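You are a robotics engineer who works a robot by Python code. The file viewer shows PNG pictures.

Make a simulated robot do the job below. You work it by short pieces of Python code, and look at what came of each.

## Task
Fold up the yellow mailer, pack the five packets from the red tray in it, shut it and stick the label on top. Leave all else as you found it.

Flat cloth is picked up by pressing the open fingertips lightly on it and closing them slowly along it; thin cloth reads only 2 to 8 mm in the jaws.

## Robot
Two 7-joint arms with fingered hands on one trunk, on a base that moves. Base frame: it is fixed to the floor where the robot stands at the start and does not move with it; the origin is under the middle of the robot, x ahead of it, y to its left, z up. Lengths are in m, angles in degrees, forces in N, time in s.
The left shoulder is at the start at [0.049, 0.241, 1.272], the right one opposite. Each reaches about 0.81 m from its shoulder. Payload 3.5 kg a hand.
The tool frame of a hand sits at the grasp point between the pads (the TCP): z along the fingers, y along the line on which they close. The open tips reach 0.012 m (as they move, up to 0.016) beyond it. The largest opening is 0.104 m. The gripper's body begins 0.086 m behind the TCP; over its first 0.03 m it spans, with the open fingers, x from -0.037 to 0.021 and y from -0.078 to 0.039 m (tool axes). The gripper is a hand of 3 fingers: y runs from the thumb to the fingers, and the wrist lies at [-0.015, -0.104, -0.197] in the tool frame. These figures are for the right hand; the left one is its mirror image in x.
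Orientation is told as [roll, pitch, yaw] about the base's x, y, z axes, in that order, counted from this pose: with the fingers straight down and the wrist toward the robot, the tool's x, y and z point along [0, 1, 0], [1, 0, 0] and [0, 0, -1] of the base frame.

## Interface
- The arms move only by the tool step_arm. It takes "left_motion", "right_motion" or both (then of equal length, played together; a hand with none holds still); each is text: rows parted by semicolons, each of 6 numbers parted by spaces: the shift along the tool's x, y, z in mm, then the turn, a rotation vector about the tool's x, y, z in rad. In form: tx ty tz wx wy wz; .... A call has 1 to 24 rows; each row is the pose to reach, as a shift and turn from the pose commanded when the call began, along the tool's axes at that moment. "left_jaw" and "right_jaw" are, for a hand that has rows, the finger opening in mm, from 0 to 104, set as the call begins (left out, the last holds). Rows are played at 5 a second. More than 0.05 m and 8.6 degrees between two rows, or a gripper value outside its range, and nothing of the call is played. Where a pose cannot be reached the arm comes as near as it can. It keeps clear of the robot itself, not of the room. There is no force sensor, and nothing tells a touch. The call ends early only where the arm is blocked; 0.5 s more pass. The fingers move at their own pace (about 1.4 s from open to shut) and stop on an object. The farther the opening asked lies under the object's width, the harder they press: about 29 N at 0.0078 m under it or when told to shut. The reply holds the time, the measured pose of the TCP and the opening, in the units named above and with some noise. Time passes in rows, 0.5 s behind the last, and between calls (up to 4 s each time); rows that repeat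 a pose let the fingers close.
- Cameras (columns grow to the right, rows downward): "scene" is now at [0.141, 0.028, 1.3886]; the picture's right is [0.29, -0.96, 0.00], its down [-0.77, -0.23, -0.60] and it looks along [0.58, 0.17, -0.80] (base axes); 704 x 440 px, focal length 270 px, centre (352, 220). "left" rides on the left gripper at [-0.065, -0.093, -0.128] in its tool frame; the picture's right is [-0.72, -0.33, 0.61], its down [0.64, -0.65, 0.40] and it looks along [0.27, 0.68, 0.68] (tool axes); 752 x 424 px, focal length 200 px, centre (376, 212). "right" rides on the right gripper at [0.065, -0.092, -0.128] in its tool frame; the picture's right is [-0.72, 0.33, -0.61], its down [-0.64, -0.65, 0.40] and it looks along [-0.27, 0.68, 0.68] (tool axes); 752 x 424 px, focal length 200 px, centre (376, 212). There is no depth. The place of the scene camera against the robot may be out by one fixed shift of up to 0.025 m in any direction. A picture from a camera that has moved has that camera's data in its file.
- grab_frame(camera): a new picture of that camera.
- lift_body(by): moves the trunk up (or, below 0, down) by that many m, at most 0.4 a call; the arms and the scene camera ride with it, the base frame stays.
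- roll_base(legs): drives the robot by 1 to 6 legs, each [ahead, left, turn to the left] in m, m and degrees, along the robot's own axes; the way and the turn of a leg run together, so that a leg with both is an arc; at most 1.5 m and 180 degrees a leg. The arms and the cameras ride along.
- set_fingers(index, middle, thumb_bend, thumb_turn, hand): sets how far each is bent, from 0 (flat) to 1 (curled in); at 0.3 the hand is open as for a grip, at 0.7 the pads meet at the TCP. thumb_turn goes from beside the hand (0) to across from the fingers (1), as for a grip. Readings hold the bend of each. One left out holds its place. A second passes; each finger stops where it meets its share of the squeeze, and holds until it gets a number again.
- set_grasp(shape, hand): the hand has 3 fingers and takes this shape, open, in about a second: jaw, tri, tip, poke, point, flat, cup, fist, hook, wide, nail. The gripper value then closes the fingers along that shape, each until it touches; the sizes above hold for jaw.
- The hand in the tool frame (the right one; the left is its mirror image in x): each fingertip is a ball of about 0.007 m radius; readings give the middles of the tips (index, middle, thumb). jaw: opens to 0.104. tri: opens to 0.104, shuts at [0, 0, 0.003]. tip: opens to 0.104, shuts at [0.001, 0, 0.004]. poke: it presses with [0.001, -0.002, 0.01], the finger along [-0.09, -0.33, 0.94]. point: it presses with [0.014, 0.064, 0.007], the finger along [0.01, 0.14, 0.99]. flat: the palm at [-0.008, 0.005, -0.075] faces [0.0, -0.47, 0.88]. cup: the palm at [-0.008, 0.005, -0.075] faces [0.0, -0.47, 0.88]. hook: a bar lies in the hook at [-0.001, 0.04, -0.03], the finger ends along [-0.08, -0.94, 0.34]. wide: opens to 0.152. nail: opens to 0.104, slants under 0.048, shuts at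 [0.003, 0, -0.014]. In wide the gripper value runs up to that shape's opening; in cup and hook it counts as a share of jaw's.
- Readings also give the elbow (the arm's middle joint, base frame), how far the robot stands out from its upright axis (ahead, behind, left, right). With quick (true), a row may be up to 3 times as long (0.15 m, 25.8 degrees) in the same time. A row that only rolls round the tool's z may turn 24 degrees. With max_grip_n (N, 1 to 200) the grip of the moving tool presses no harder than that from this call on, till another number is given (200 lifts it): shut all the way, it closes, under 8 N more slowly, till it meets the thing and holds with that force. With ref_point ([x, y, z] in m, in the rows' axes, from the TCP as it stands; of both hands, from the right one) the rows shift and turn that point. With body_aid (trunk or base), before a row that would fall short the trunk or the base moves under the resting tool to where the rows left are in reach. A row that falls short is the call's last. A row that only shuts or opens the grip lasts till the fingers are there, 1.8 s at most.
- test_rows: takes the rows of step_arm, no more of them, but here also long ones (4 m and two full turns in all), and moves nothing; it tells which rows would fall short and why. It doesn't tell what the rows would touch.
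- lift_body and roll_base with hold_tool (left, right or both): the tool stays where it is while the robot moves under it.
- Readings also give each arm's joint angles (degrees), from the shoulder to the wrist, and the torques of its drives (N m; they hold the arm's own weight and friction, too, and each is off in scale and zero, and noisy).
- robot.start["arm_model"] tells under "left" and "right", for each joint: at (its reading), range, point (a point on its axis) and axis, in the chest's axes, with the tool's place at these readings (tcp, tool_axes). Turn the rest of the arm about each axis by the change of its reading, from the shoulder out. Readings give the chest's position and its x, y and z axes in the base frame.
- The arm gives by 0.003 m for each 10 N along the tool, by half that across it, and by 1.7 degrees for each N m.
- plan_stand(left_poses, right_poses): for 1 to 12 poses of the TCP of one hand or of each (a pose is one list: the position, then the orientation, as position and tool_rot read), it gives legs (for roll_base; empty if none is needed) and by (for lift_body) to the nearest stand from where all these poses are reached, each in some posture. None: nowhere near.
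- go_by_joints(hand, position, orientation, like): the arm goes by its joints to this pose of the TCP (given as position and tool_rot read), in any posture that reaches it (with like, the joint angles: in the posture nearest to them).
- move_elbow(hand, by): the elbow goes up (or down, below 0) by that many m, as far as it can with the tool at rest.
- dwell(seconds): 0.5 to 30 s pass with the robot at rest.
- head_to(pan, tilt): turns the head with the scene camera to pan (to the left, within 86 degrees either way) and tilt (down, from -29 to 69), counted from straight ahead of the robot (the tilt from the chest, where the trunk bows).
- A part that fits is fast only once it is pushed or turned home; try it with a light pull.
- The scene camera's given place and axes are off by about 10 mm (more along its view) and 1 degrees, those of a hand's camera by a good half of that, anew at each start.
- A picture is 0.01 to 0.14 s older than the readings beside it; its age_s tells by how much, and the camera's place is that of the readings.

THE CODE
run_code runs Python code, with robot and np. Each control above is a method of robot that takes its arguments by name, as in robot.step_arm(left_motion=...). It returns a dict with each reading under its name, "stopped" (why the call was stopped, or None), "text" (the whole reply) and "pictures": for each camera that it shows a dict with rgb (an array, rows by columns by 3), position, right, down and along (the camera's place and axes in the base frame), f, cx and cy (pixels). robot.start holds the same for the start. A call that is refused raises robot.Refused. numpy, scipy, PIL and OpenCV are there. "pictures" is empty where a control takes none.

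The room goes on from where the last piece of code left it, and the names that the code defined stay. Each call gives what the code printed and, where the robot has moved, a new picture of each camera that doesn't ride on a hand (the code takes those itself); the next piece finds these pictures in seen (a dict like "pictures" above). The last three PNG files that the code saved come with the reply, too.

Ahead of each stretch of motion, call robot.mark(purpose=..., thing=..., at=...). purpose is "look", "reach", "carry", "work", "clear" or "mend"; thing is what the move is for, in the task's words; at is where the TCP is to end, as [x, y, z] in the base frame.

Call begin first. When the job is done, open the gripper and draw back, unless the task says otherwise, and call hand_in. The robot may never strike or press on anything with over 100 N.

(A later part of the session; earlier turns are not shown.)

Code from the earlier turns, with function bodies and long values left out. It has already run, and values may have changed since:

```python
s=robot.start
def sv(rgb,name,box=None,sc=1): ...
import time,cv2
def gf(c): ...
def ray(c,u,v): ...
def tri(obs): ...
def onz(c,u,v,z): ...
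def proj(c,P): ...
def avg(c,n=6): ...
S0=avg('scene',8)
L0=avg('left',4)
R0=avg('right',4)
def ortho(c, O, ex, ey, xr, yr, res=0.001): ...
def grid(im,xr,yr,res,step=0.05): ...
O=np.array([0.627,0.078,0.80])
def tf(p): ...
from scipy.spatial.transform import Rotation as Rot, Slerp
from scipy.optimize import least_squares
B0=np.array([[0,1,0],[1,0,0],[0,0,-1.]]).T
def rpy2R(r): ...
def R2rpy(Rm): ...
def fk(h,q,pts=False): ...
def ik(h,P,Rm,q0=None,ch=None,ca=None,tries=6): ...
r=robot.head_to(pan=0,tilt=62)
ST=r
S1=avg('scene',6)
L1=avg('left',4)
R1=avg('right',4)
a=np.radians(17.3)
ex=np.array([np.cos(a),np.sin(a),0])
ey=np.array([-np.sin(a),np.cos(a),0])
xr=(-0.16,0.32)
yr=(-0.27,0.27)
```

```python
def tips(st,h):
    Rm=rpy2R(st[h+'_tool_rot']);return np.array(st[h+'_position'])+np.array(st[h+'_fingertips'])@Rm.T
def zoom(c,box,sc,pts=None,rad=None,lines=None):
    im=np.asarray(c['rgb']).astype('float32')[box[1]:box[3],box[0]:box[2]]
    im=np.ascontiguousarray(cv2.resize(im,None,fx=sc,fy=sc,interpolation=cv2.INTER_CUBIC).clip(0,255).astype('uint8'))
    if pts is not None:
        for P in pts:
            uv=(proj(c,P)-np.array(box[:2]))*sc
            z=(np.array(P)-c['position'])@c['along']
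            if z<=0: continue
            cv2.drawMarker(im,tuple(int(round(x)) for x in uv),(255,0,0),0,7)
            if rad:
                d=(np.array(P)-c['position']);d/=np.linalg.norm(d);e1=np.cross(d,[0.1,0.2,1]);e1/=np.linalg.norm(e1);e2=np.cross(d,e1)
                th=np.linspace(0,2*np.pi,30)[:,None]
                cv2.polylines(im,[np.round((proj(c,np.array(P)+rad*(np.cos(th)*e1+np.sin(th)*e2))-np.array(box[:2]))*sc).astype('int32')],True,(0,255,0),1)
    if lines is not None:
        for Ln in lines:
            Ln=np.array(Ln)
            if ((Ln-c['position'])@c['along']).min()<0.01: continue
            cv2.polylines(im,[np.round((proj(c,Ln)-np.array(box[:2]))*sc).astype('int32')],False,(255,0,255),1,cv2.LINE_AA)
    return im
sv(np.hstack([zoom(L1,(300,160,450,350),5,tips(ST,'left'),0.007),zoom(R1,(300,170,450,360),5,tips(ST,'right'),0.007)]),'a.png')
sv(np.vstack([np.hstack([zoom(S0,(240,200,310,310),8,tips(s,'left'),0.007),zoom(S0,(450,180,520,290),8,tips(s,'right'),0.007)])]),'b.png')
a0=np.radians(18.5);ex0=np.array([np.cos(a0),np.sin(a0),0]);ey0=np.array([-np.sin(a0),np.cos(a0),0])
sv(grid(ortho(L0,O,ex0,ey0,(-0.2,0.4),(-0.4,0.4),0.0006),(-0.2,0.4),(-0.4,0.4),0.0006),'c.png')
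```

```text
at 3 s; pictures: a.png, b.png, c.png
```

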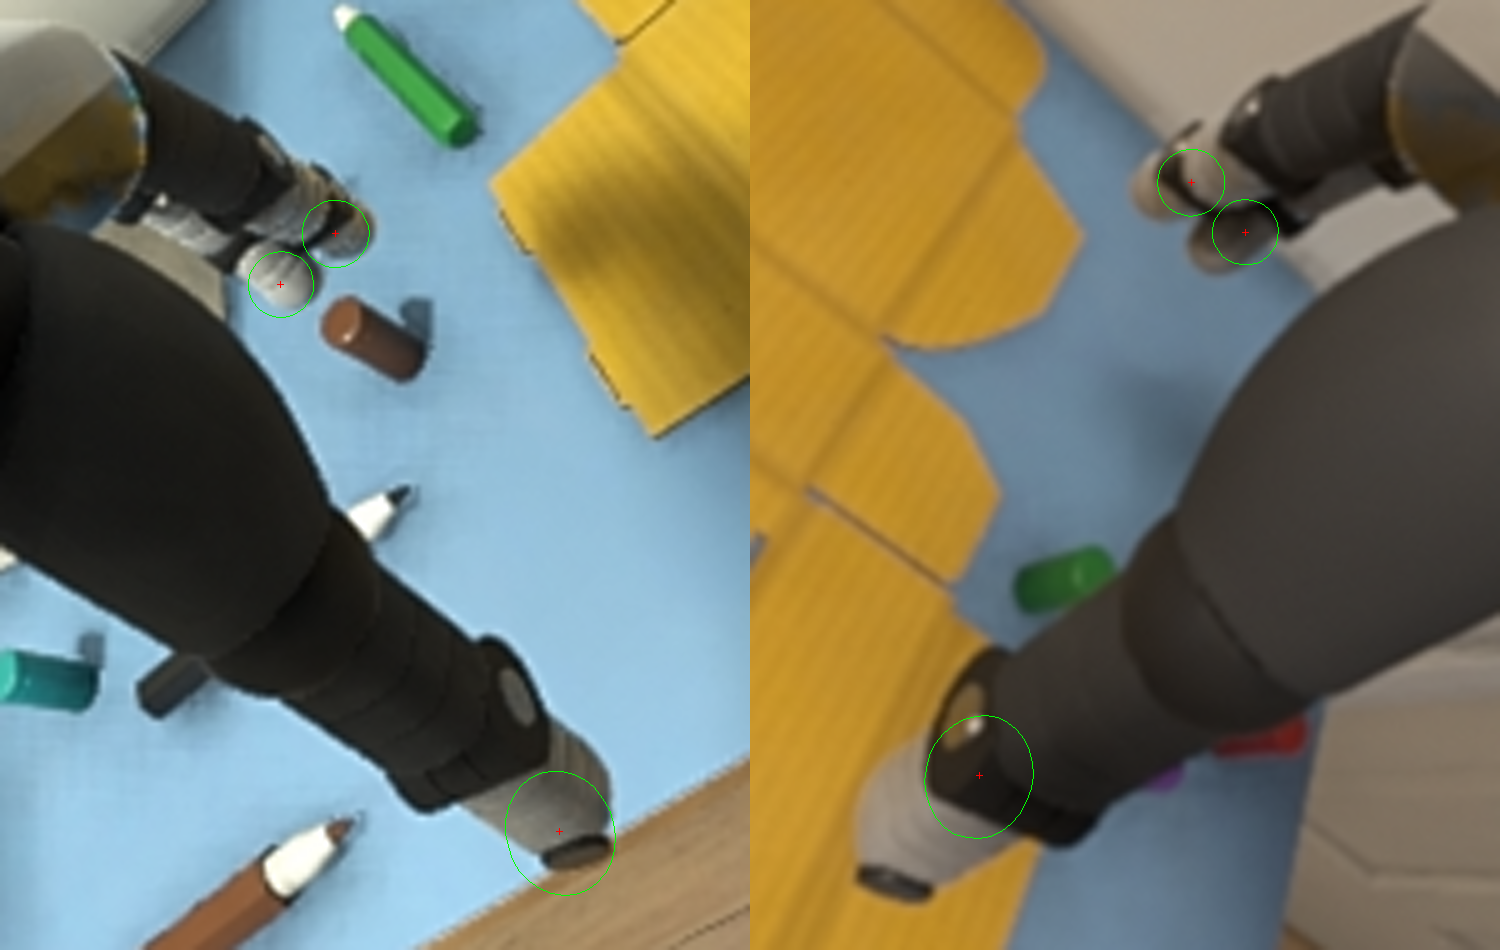

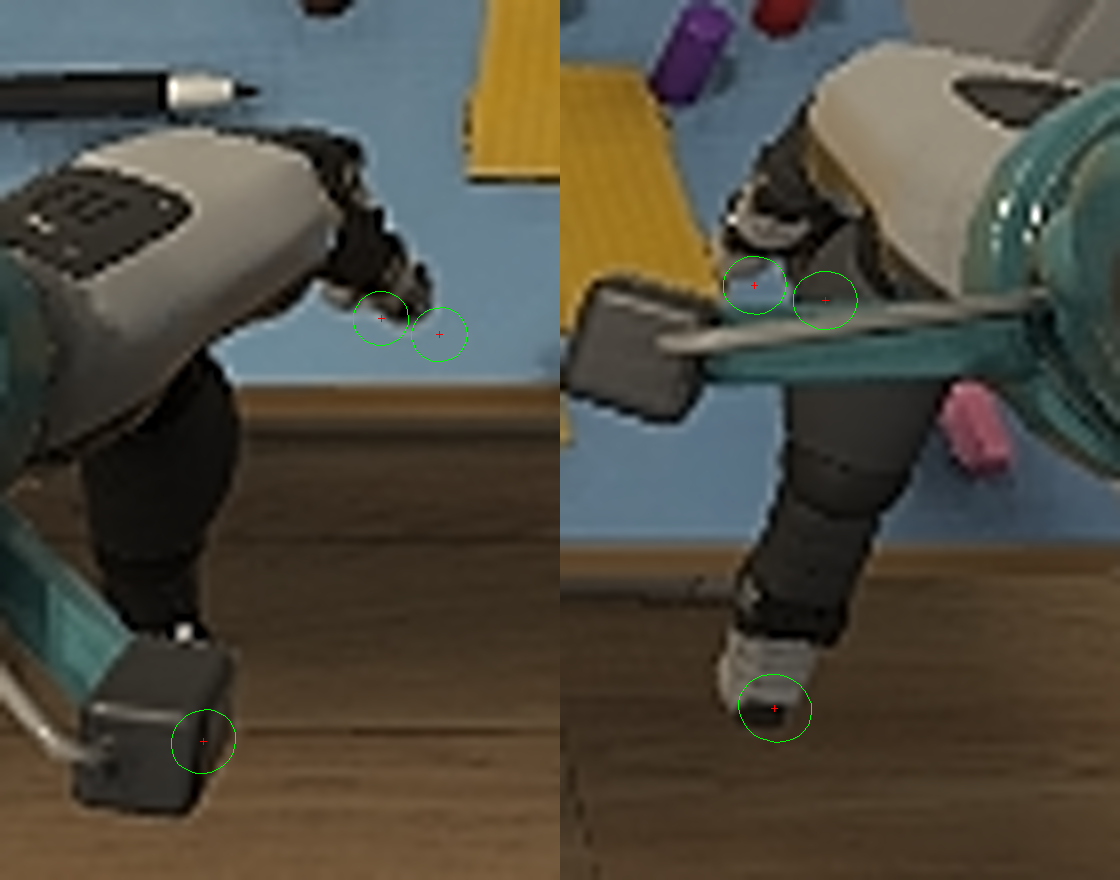

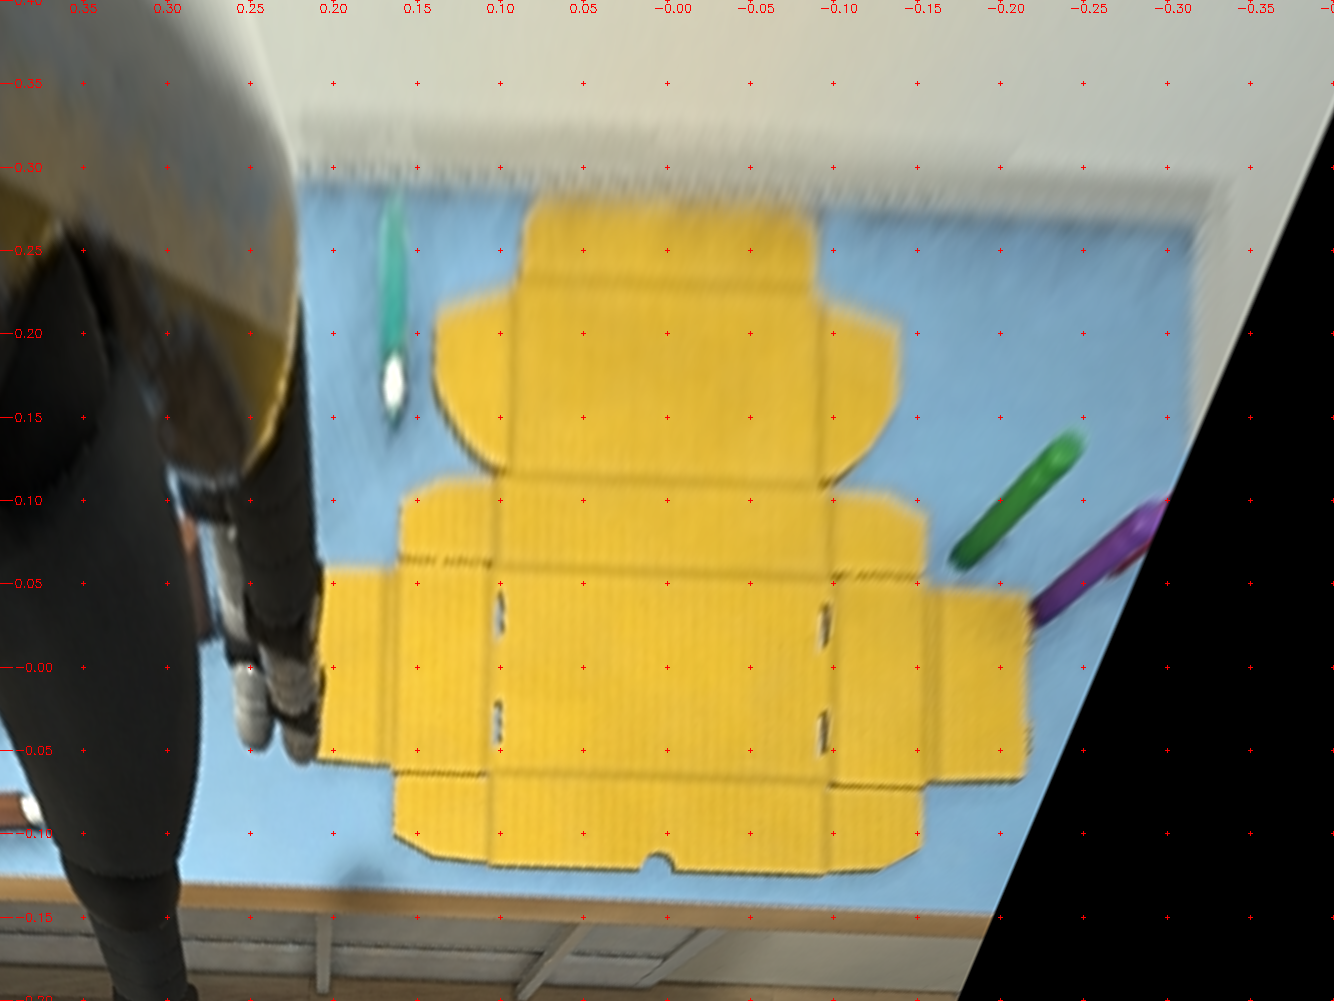

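```python
def o2px(c,col,row,kind):
    if kind==1: P=O+(0.32-row*0.0004)*ex+(0.27-col*0.0004)*ey
    else: P=O+(0.4-row*0.0006)*ex0+(0.4-col*0.0006)*ey0
    return proj(c,P)
raw={'S1':(S1,'scene',1,dict(LB=(404,679),LF=(404,852),RB=(928,679),RF=(929,852),LIB=(76,617),LIF=(77,914),RIF=(1256,913),N=(667,1051),LD=(290,192),BE=(243,497))),
'L1':(L1,'left',1,dict(LB=(421.5,711),LF=(421.5,874),RB=(912,715),RF=(913.5,877),LIB=(112,650),LIF=(112,932),N=(668.5,1063),LD=(316,260),RD=(1013,264),BE=(269,542))),
'R1':(R1,'right',1,dict(LB=(408.5,721),LF=(408.5,891),RB=(923,722),RF=(923,891),LIB=(84,658),RIF=(1243,953),N=(667,1087),LD=(297,245),RD=(1033,249),BE=(248,543))),
'S0':(S0,'scene',0,dict(LB=(492,575),LF=(490,690),RB=(841,582),RF=(839,697),LIB=(275,527),LIF=(273,729),N=(662,826),LD=(424,254),RD=(919,266))),
'R0':(R0,'right',0,dict(LB=(494,604),LF=(491.5,717),RB=(836,615),RF=(833,727),LIB=(279,555),LIF=(276,753),RIF=(1044,773),N=(659,851),LD=(427,284),RD=(914,302))),
'L0':(L0,'left',0,dict(LB=(500,614),LF=(497,721),RB=(825,624),RF=(823,731),RIF=(1024,777),N=(657,851),LD=(438,311),RD=(901,323)))}
OBS=[]  # (cam, camname, feature or 3D point, uv, sigma)
for k,(c,nm,kind,d) in raw.items():
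    for f,(col,row) in d.items(): OBS.append((c,nm,f,o2px(c,col,row,kind),0.4))
tl=tips(ST,'left');tr=tips(ST,'right')
for P,uv in zip(tl,[(368.4,204.4),(357.4,214.8),(412.4,322)]): OBS.append((L1,'left',P,np.array(uv),1.5))
for P,uv in zip(tr,[(383,207),(394,217.6),(331.6,337.6)]): OBS.append((R1,'right',P,np.array(uv),1.5))
OBS+=[(S0,'scene',tips(s,'right')[2],np.array([475.6,266.3]),1),(S0,'scene',tips(s,'left')[0],np.array([290.6,236.5]),1),(S1,'scene',tr[2],np.array([414.9,185.6]),1),(S1,'scene',tl[0],np.array([233.8,208.2]),1)]
CAL={n:np.zeros(6) for n in('scene','left','right')};SH=np.zeros(3)
def corr(c,nm,cal=None,sh=None):
    p=(CAL if cal is None else cal)[nm];sh=SH if sh is None else sh
    M=np.array([c['right'],c['down'],c['along']]).T
    U,_,Vt=np.linalg.svd(M);M=U@Vt
    M2=M@Rot.from_rotvec(p[3:]).as_matrix()
    q=dict(c);q['position']=np.array(c['position'])+M@p[:3]+(sh if nm=='scene' else 0)
    q['right'],q['down'],q['along']=M2.T
    return q
FE={}
def BA():
    global CAL,SH,ZT
    names=sorted({o[2] for o in OBS if isinstance(o[2],str)})
    x0=np.zeros(22+2*len(names));x0[21]=0.8
    for i,n in enumerate(names):
        o=[o for o in OBS if isinstance(o[2],str) and o[2]==n][0];x0[22+2*i:24+2*i]=onz(o[0],*o[3],0.8)[:2]
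    def un(x): return {'scene':x[0:6],'left':x[6:12],'right':x[12:18]},x[18:21]
    def f(x):
        cal,sh=un(x);r=[];cache={}
        for c,nm,ft,uv,sg in OBS:
            if id(c) not in cache: cache[id(c)]=corr(c,nm,cal,sh)
            P=np.r_[x[22+2*names.index(ft):24+2*names.index(ft)],x[21]] if isinstance(ft,str) else ft
            r+=list((proj(cache[id(c)],P)-uv)/sg)
        r+=list(x[0:6]/[.008,.008,.012,.012,.012,.012])+list(x[6:12]/[.005,.005,.007,.008,.008,.008])+list(x[12:18]/[.005,.005,.007,.008,.008,.008])+list(sh/0.012)
        return np.array(r)
    r=least_squares(f,x0,x_scale=0.01,loss='soft_l1')
    CAL,SH=un(r.x);ZT=r.x[21]
    for i,n in enumerate(names): FE[n]=np.r_[r.x[22+2*i:24+2*i],ZT]
    cov=np.linalg.inv(r.jac.T@r.jac)
    print('rms',np.sqrt(np.mean(r.fun**2)),'z',ZT,'+-',np.sqrt(cov[21,21]));print(CAL,SH);return r
r=BA();print(r.fun.round(1))
C=(FE['LB']+FE['LF']+FE['RB']+FE['RF'])/4;v=FE['LB']+FE['LF']-FE['RB']-FE['RF'];ang=np.arctan2(-v[0],v[1]);print(C,np.degrees(ang))
for n,P in FE.items(): print(n,(P-C)@[np.cos(ang),np.sin(ang),0],(P-C)@[-np.sin(ang),np.cos(ang),0])
```

```text
rms 0.9778802716359205 z 0.8014708654863025 +- 0.0016529632665803445
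{'scene': array([ 0.0019, -0.0005, -0.002 ,  0.0018,  0.0039, -0.0129]), 'left': array([-0.0003,  0.0012, -0.0082,  0.0022, -0.0046, -0.0173]), 'right': array([ 0.0053, -0.0011,  0.0075,  0.0117,  0.0022, -0.0129])} [ 0.0006 -0.0023 -0.0173]
[ 0.1 -0.2  0.3 -0.3  0.1 -0.2 -0.  -0.3 -0.2 -0.4  0.4  0.4 -0.5  0.1
  0.2 -0.5  0.   0.6 -1.   0.3 -0.2  0.8 -0.   0.5 -0.5  0.2 -0.7  0.1
 -0.4  1.2  0.7  1.   0.3 -0.5 -1.   0.7 -0.4  1.  -1.1  1.   0.5  0.9
  0.3  0.2  0.3  0.7  0.1  1.   1.   2.7  0.1  0.2 -0.9 -1.4  1.   2.7
  0.2  0.6  0.5  1.9  0.3  0.2  0.4  0.1 -0.1  0.7 -0.   0.7 -0.1  0.7
  0.2 -0.6  0.4  0.2 -0.4 -0.6  0.2 -0.7 -0.9 -1.2 -1.  -1.9 -0.4 -1.3
 -0.1 -1.2 -1.5 -0.1  0.3 -2.3 -0.2 -1.  -0.2 -1.4 -0.7  0.7  0.5  0.1
  0.  -1.3  0.9 -2.1  0.8 -1.2  1.3 -1.7  0.  -0.8  1.1 -3.4 -0.8  0.1
  1.1  0.2  0.2  1.1  0.4  0.6 -2.  -2.1 -0.1  1.8  0.1  1.7  0.9 -0.8
  0.1 -0.6 -0.4  0.5 -0.2  1.5 -3.1 -2.6  0.2 -0.1 -0.2  0.1  0.3 -1.1
 -0.1  0.2 -1.2  0.3 -0.6 -2.2  1.1 -0.2  1.1  1.5  0.3 -1.6  0.1 -0.2
 -1.4]
[0.6336 0.0765 0.8015] 18.137600438155186
BE 0.10356009683925897 0.1649115365379434
LB 0.033561467648870524 0.1018676118603187
LD 0.22167788758775608 0.14513500648753888
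LF -0.033561467648870365 0.10198319024092158
LIB 0.057726395770103626 0.22896207525288717
LIF -0.05824814708109071 0.2283135577900473
N -0.11081914240831796 0.00038190344047294805
RB 0.0336637983073128 -0.10198902391556146
RD 0.22292761075963136 -0.14621368270575424
RF -0.03366379830731276 -0.1018617781856789
RIF -0.0579404357434134 -0.22911208453930193
at 3 s; pictures: none, as the robot has not moved
```

```python
STAND={id(S0):1,id(L0):1,id(R0):1}
def BA(verbose=True):
    global CAL,SH,ZT
    names=sorted({o[2] for o in OBS if isinstance(o[2],str)})
    x0=np.zeros(25+2*len(names));x0[21]=0.8
    for i,n in enumerate(names):
        o=[o for o in OBS if isinstance(o[2],str) and o[2]==n][0];x0[25+2*i:27+2*i]=onz(o[0],*o[3],0.8)[:2]
    def un(x): return {'scene':x[0:6],'left':x[6:12],'right':x[12:18]},x[18:21]
    def f(x):
        cal,sh=un(x);r=[];cache={};Rz=Rot.from_rotvec([0,0,x[24]]).as_matrix()
        for c,nm,ft,uv,sg in OBS:
            if id(c) not in cache: cache[id(c)]=corr(c,nm,cal,sh)
            if isinstance(ft,str):
                P=np.r_[x[25+2*names.index(ft):27+2*names.index(ft)],x[21]]
                if id(c) in STAND: P=Rz@(P-O)+O+np.r_[x[22:24],0]
            else: P=ft
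            r+=list((proj(cache[id(c)],P)-uv)/sg)
        r+=list(x[0:6]/[.008,.008,.012,.012,.012,.012])+list(x[6:12]/[.005,.005,.007,.008,.008,.008])+list(x[12:18]/[.005,.005,.007,.008,.008,.008])+list(sh/0.012)+list(x[22:25]/0.02)
        return np.array(r)
    r=least_squares(f,x0,x_scale=0.01,loss='soft_l1')
    CAL,SH=un(r.x);ZT=r.x[21]
    for i,n in enumerate(names): FE[n]=np.r_[r.x[25+2*i:27+2*i],ZT]
    cov=np.linalg.inv(r.jac.T@r.jac)
    print('rms',np.sqrt(np.mean(r.fun**2)),'z',ZT,'+-',np.sqrt(cov[21,21]),r.x[22:25]);print(CAL,SH);return r
r=BA();print(r.fun.round(1))
C=(FE['LB']+FE['LF']+FE['RB']+FE['RF'])/4;v=FE['LB']+FE['LF']-FE['RB']-FE['RF'];ang=np.arctan2(-v[0],v[1]);print(C,np.degrees(ang))
for n,P in FE.items(): print(n,(P-C)@[np.cos(ang),np.sin(ang),0],(P-C)@[-np.sin(ang),np.cos(ang),0])
```

```text
rms 0.8743759519215246 z 0.7914477322031092 +- 0.00269807524689163 [ 0.0056 -0.0021 -0.0003]
{'scene': array([-0.0002,  0.0018,  0.0065,  0.0031,  0.0133, -0.003 ]), 'left': array([-0.0011,  0.0043, -0.0024,  0.0098, -0.0015, -0.009 ]), 'right': array([ 0.0046, -0.0004,  0.0117,  0.0044,  0.0096, -0.0045])} [-0.0046 -0.001  -0.0072]
[ 0.1 -0.2  0.4 -0.3  0.1  0.1 -0.1 -0.1 -0.4 -0.6  0.2  0.6 -0.6  0.5
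  0.4 -0.4 -0.2  0.4 -1.   0.2 -0.3  1.  -0.3  0.7 -0.4  0.1 -0.6 -0.
 -0.3  1.3  0.6  1.4  0.2 -0.3 -0.9  0.9 -0.4  0.7 -1.   1.1  0.4  1.
  0.1  0.3  0.3  0.5  0.1  0.8  0.7  2.5  0.2 -0.1 -1.  -1.   0.9  2.7
  0.2  0.4  0.5  2.   0.5  0.1  0.7  0.  -0.1  0.7 -0.1  0.6  0.2  0.5
  0.5 -0.6  0.6 -0.  -0.4 -0.6  0.1 -0.7 -0.6 -1.2 -0.5 -1.9 -0.5 -1.3
 -0.3 -1.3 -0.9 -0.2  0.4 -2.6 -0.4 -0.9  0.1 -1.5 -0.5  0.7  0.3  0.3
  0.1 -1.2  0.8 -2.   0.7 -1.   1.1 -1.5  0.2 -0.9  0.8 -3.2 -0.5  0.2
  1.3  0.3  0.1  0.1  0.1 -0.2  0.  -1.  -0.5  0.3 -0.1  0.3  0.5  0.3
 -0.2 -1.8 -0.2  1.6 -0.7  0.6 -3.2 -1.8 -0.   0.2  0.5  0.3  1.1 -0.3
 -0.2  0.9 -0.3  1.2 -0.2 -1.1  0.9 -0.1  1.7  0.6  1.2 -0.6 -0.4 -0.1
 -0.6  0.3 -0.1 -0. ]
[0.6383 0.0765 0.7914] 17.437911017645593
BE 0.10585220879288076 0.16833890814506267
LB 0.03429164406326422 0.1040383863963912
LD 0.2268010561128463 0.1482737774492581
LF -0.034291644063264286 0.10413388597482927
LIB 0.059065134515892626 0.23380520654974915
LIF -0.059695341236020376 0.23319844764238606
N -0.11328270125499988 0.00043030275520889035
RB 0.034421236655288595 -0.10419779305243294
RD 0.22829011922760878 -0.14968903613150308
RF -0.03442123665528864 -0.10397447931878748
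RIF -0.05933657169456254 -0.23413463549793806
at 3 s; pictures: none, as the robot has not moved
```

```python
TH=np.radians(17.4);RW=Rot.from_rotvec([0,0,TH]).as_matrix();OW=np.array([0.637,0.0765,0.794])
def w2b(p): return OW+np.asarray(p,float)@RW.T
def b2w(p): return (np.asarray(p,float)-OW)@RW
def Rx(d): return Rot.from_euler('x',d,degrees=True).as_matrix()
def Ry(d): return Rot.from_euler('y',d,degrees=True).as_matrix()
def Rz(d): return Rot.from_euler('z',d,degrees=True).as_matrix()
def ori(yaw=0,pitch=0,roll=0): return Rz(yaw)@Ry(pitch)@Rx(roll)@B0   # in W
def meas(h,st=None):
    st=st or ST; return b2w(st[h+'_position']),RW.T@rpy2R(st[h+'_tool_rot'])
def ikw(h,p,Rm,back=0,up=0,q0=None,tries=3):
    ca=np.array(ST['chest axes']).T;ch=np.array(ST['chest position'])+RW@np.array([-back,0,up])
    return ik(h,w2b(p),RW@Rm,q0=q0 if q0 is not None else ST[h+'_joint angles'],ch=ch,ca=ca,tries=tries)
print(b2w(ST['chest position']),meas('left'),meas('right'))
def at(tipW,Rm,tipT): return np.array(tipW)-Rm@np.array(tipT)
FT=np.array([0.003,0.106,-0.019])
for back in(0.0,0.06,0.11):
    print('back',back)
    for nm,h,p,Rm in[('slide0','right',(-0.068,-0.045,0.01),ori(90)),('slide1','right',(-0.168,-0.045,0.005),Ry(-12)@ori(90)),('pin','right',(-0.09,-0.045,0.01),ori(90)),('lean','right',(-0.09,-0.045,0.01),Ry(-35)@ori(90))]:
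        e,q=ikw(h,p,Rm,back);print(nm,round(e,1),q.round())
    for nm,tip,Rm in[('dust',(0.07,0.125,0.01),ori(-60,-9)),('lid90',(-0.025,0.125,0.11),ori(-85,-9)),('lid125',(-0.095,0.125,0.09),ori(-90,-9)),('front0',(-0.205,0.03,-0.012),ori(-45,-35)),('front0b',(-0.205,0.03,-0.012),ori(-30,-25)),('side0',(-0.15,0.21,-0.012),ori(-30,-30)),('side1',(-0.1,0.1,0.09),ori(-90,-9))]:
        e,q=ikw('left',at(tip,Rm,FT),Rm,back);print(nm,round(e,1),q.round())
```

```text
[-0.4052  0.0111  0.4793] (array([-0.0991,  0.2445,  0.1227]), array([[-0.007 ,  1.    ,  0.0017],
       [ 1.    ,  0.007 ,  0.0018],
       [ 0.0017,  0.0017, -1.    ]])) (array([ 0.0242, -0.0987,  0.1846]), array([[-0.007 ,  1.    , -0.0017],
       [ 1.    ,  0.007 , -0.0018],
       [-0.0017, -0.0017, -1.    ]]))
back 0.0
slide0 0.0 [ 24.  23. -44.  95.  58. -69. -52.]
slide1 0.0 [ 14.  38. -61. 119.  35. -51. -32.]
pin 0.0 [ 21.  25. -44. 100.  56. -69. -50.]
lean 0.0 [ 33.  41. -84. 114.   0. -36.  -5.]
dust 0.0 [ 16.  27. -21.  79.  70. -55. -63.]
lid90 0.0 [ 22.  44. -28.  96.  88. -71. -69.]
lid125 0.0 [ 11.  47. -25. 103.  89. -69. -73.]
front0 0.0 [-29.  23. -34.  86.  -9.  26.   5.]
front0b 0.0 [-44.   8. -23.  97. -12.  12.  -3.]
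side0 0.0 [-36.  32. -17.  89.  -2.  26.  14.]
side1 0.0 [ 12.  47. -30. 106.  86. -66. -69.]
back 0.06
slide0 0.0 [ 33.  18. -43.  80.  62. -70. -59.]
slide1 0.0 [ 24.  36. -62. 110.  45. -50. -37.]
pin 0.0 [ 30.  21. -45.  86.  62. -69. -56.]
lean 0.0 [ 39.  38. -83. 105.  13. -31. -13.]
dust 0.0 [ 29.  21. -20.  61.  70. -58. -71.]
lid90 0.0 [ 33.  36. -30.  79.  87. -76. -74.]
lid125 0.0 [ 22.  40. -27.  90.  87. -75. -76.]
front0 0.0 [-20.  24. -37.  85.  -8.  21.  10.]
front0b 0.0 [-35.   9. -25.  98. -13.   4.   2.]
side0 0.0 [-27.  34. -21.  88.  -2.  21.  18.]
side1 0.0 [ 25.  43. -36.  93.  90. -68. -73.]
back 0.11
slide0 0.0 [ 42.  13. -45.  64.  68. -68. -67.]
slide1 0.0 [ 24.  29. -52. 101.  51. -56. -49.]
pin 0.0 [ 38.  16. -46.  71.  66. -68. -63.]
lean 0.0 [ 46.  35. -84.  96.  24. -26. -20.]
dust 0.0 [ 42.  13. -14.  37.  68. -59. -84.]
lid90 0.0 [ 41.  26. -23.  62.  79. -83. -81.]
lid125 0.0 [ 34.  36. -33.  76.  90. -76. -81.]
front0 0.0 [-12.  25. -40.  82.  -8.  19.  15.]
front0b 0.0 [-27.  11. -26.  96. -12.  -2.   7.]
side0 0.0 [-17.  36. -25.  85.  -1.  18.  22.]
side1 0.0 [ 34.  36. -36.  79.  89. -73. -77.]
at 3 s; pictures: none, as the robot has not moved
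```

```python
CMD={h:meas(h) for h in('left','right')}
def rows_of(h,poses):
    p0,R0_=CMD[h];out=[]
    for p,Rm in poses:
        t=R0_.T@(np.array(p)-p0)*1000;w=Rot.from_matrix(R0_.T@Rm).as_rotvec()
        out.append('%.2f %.2f %.2f %.5f %.5f %.5f'%(*t,*w))
    return '; '.join(out)
def test(h,poses):
    r=robot.test_rows(**{h+'_motion':rows_of(h,poses)});print(r['text']);return r
for tip,Rm in[((-0.205,0.0,-0.015),ori(-60,-35)),((-0.205,0.02,-0.015),ori(-45,-30))]:
    test('left',[(at((-0.2,0.1,0.1),ori(-60,-9),FT),ori(-60,-9)),(at(tip,Rm,FT),Rm)])
Rm=ori(-40,-25);test('left',[(at((-0.2,0.2,0.1),ori(-60,-9),FT),ori(-60,-9)),(at((-0.15,0.2,-0.012),Rm,FT),Rm)])
test('right',[((-0.068,-0.045,0.05),ori(90)),((-0.068,-0.045,0.01),ori(90)),((-0.168,-0.045,0.005),Ry(-12)@ori(90)),((-0.09,-0.045,0.01),ori(90)),((-0.09,-0.045,0.01),Ry(-35)@ori(90))])
```

```text
left hand would fall short: row 1 (row 1: joint 4 at its end (1 is at the shoulder); short by 0.153 m and 54.0 degrees; another posture of the arm reaches the last pose; with body_aid the robot looks for a place from which the rows are in reach)
left fingertips at the last pose, as now bent (base frame): [[0.415, 0.027, 0.735], [0.428, 0.039, 0.735], [0.348, 0.097, 0.669]]
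left hand would fall short: row 1 (row 1: joint 4 at its end (1 is at the shoulder); short by 0.153 m and 54.0 degrees; another posture of the arm reaches the last pose; with body_aid the robot looks for a place from which the rows are in reach)
left fingertips at the last pose, as now bent (base frame): [[0.404, 0.041, 0.738], [0.413, 0.055, 0.737], [0.316, 0.093, 0.68]]
every row is in reach
left fingertips at the last pose, as now bent (base frame): [[0.399, 0.228, 0.743], [0.406, 0.243, 0.743], [0.303, 0.274, 0.695]]
every row is in reach
right fingertips at the last pose, as now bent (base frame): [[0.545, 0.062, 0.798], [0.559, 0.067, 0.807], [0.584, -0.049, 0.802]]
at 3 s; pictures: scene
```

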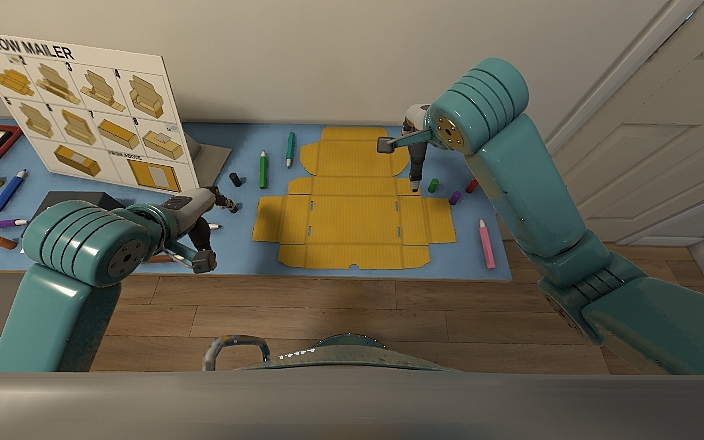

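```python
def interp(p0,R0_,p1,R1_,n,ref=None,ease=False):
    sl=Slerp([0,1],Rot.from_matrix([R0_,R1_]));ref=np.zeros(3) if ref is None else np.array(ref)
    a0_=np.array(p0)+R0_@ref;a1=np.array(p1)+R1_@ref;out=[]
    for i in range(1,n+1):
        u=i/n
        if ease: u=u*0.5+0.5*(3*u*u-2*u**3)
        Rm=sl(u).as_matrix();out.append((a0_+(a1-a0_)*u-Rm@ref,Rm))
    return out
def path(h,wps,ref=None,step=0.035,dang=7.5,start=None):
    # wps: list of (p,R) or (p,R,step); p is the place of the ref point
    p0,R0_=start or CMD[h];out=[];rf=np.zeros(3) if ref is None else np.array(ref)
    for w in wps:
        R1_=w[1];p1=np.array(w[0],float)-R1_@rf;st=w[2] if len(w)>2 else step
        an=np.degrees(Rot.from_matrix(R0_.T@R1_).magnitude())
        n=max(1,int(np.ceil(max(np.linalg.norm(p1+R1_@rf-p0-R0_@rf)/st,np.linalg.norm(p1-p0)/0.043,an/dang)-1e-6)))
        out+=interp(p0,R0_,p1,R1_,n,rf);p0,R0_=p1,R1_
    return out
def resample(h,ps,n):
    if len(ps)==n: return ps
    al=[CMD[h]]+list(ps);t=np.linspace(0,len(ps),n+1)[1:]
    sl=Slerp(np.arange(len(al)),Rot.from_matrix([q[1] for q in al]));Pm=np.array([q[0] for q in al])
    return [(np.array([np.interp(x,np.arange(len(al)),Pm[:,k]) for k in range(3)]),sl(min(x,len(ps))).as_matrix()) for x in t]
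def report(hs=('left','right')):
    for h in hs:
        p,Rm=meas(h);d=(p-CMD[h][0])*1000;e=np.degrees(Rot.from_matrix(Rm@CMD[h][1].T).as_rotvec())
        print(h,'p',p,'err mm',d.round(1),'deg',e.round(1),'w',ST[h+'_gripper_width'],'bend',ST[h+'_bend'],'\n   q',ST[h+'_joint angles'],'tq',ST[h+'_joint torques'],'\n   tips',b2w(tips(ST,h)).round(4).tolist())
def run(left=None,right=None,lj=None,rj=None,quiet=False,**kw):
    global ST
    P={h:v for h,v in(('left',left),('right',right)) if v}
    n=max(len(v) for v in P.values());P={h:resample(h,v,n) for h,v in P.items()}
    nch=int(np.ceil(n/24));sz=int(np.ceil(n/nch))
    for i in range(0,n,sz):
        a=dict(kw)
        for h,v in P.items(): a[h+'_motion']=rows_of(h,v[i:i+sz])
        if i==0:
            if lj is not None: a['left_jaw']=lj
            if rj is not None: a['right_jaw']=rj
        ST=robot.step_arm(**a)
        for h,v in P.items(): CMD[h]=v[min(i+sz,n)-1]
        extra=[l for l in ST['text'].split('\n') if l.split(':')[0] not in ST]
        if ST['stopped'] or extra: print('STOPPED' if ST['stopped'] else '',ST['stopped'],extra)
        if ST['stopped']: break
    if not quiet: print('t',ST['t']);report(tuple(P))
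    return not ST['stopped']
def ctl(fn,**kw):
    global ST
    ST=getattr(robot,fn)(**kw)
    if ST['stopped']: print('STOPPED',ST['stopped'])
    return ST
def mark(purpose,thing,p): robot.mark(purpose=purpose,thing=thing,at=[round(float(x),3) for x in w2b(p)])
def camW(c,nm):
    q=corr(c,nm);q['position']=b2w(q['position'])
    for k in('right','down','along'): q[k]=RW.T@q[k]
    return q
RAW={};IM={}
def look(n=2):
    for nm in('scene','left','right'):
        RAW[nm]=avg(nm,n if nm!='scene' else n+1);IM[nm]=camW(RAW[nm],nm)
    return IM['scene'],IM['left'],IM['right']
mark('reach','yellow mailer',(-0.068,-0.045,0.012))
ctl('set_grasp',shape='flat',hand='left');print(ST['left_fingertips'],ST['left_bend'])
FT=np.mean(ST['left_fingertips'][:2],0)
run(left=path('left',[((0.045,0.17,0.09),ori(-60,-9))],ref=FT),right=path('right',[((-0.068,-0.045,0.045),ori(90))]),rj=60)
look();sv(IM['left']['rgb'],'a.png',None,2);sv(IM['right']['rgb'],'b.png',None,2);sv(IM['scene']['rgb'],'c.png',(120,60,600,340),3)
```

```text
[[-0.0125, 0.0968, -0.0239], [0.0115, 0.1017, -0.0162], [-0.0499, 0.0501, -0.044]] [0.0, 0.03, 0.33, 0.13]
t 7.0
left p [-0.0022  0.2512  0.0544] err mm [-0.2 -1.2 -0.3] deg [-0.3  0.4  0. ] w 0.0957 bend [0.0, 0.0, 0.7, 0.0] 
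   q [14.2, 43.1, -21.5, 95.8, 78.2, -56.5, -51.7] tq [5.24, 5.54, 5.63, 4.63, 0.53, 0.36, 0.11] 
   tips [[0.0345, 0.1675, 0.0945], [0.0584, 0.1689, 0.091], [-0.0129, 0.1896, 0.11]]
right p [-0.0657 -0.0451  0.0448] err mm [ 2.3 -0.1 -0.2] deg [ 0.3 -0.3 -0. ] w 0.0597 bend [0.47, 0.47, 0.47, 1.0] 
   q [32.6, 29.7, -53.6, 100.5, 64.1, -64.9, -43.3] tq [9.05, 1.0, 3.48, 4.98, 0.29, 0.58, 0.14] 
   tips [[-0.0716, -0.0089, 0.0413], [-0.0542, -0.0076, 0.0417], [-0.0658, -0.0822, 0.0422]]
at 7 s; pictures: scene, a.png, b.png, c.png
```

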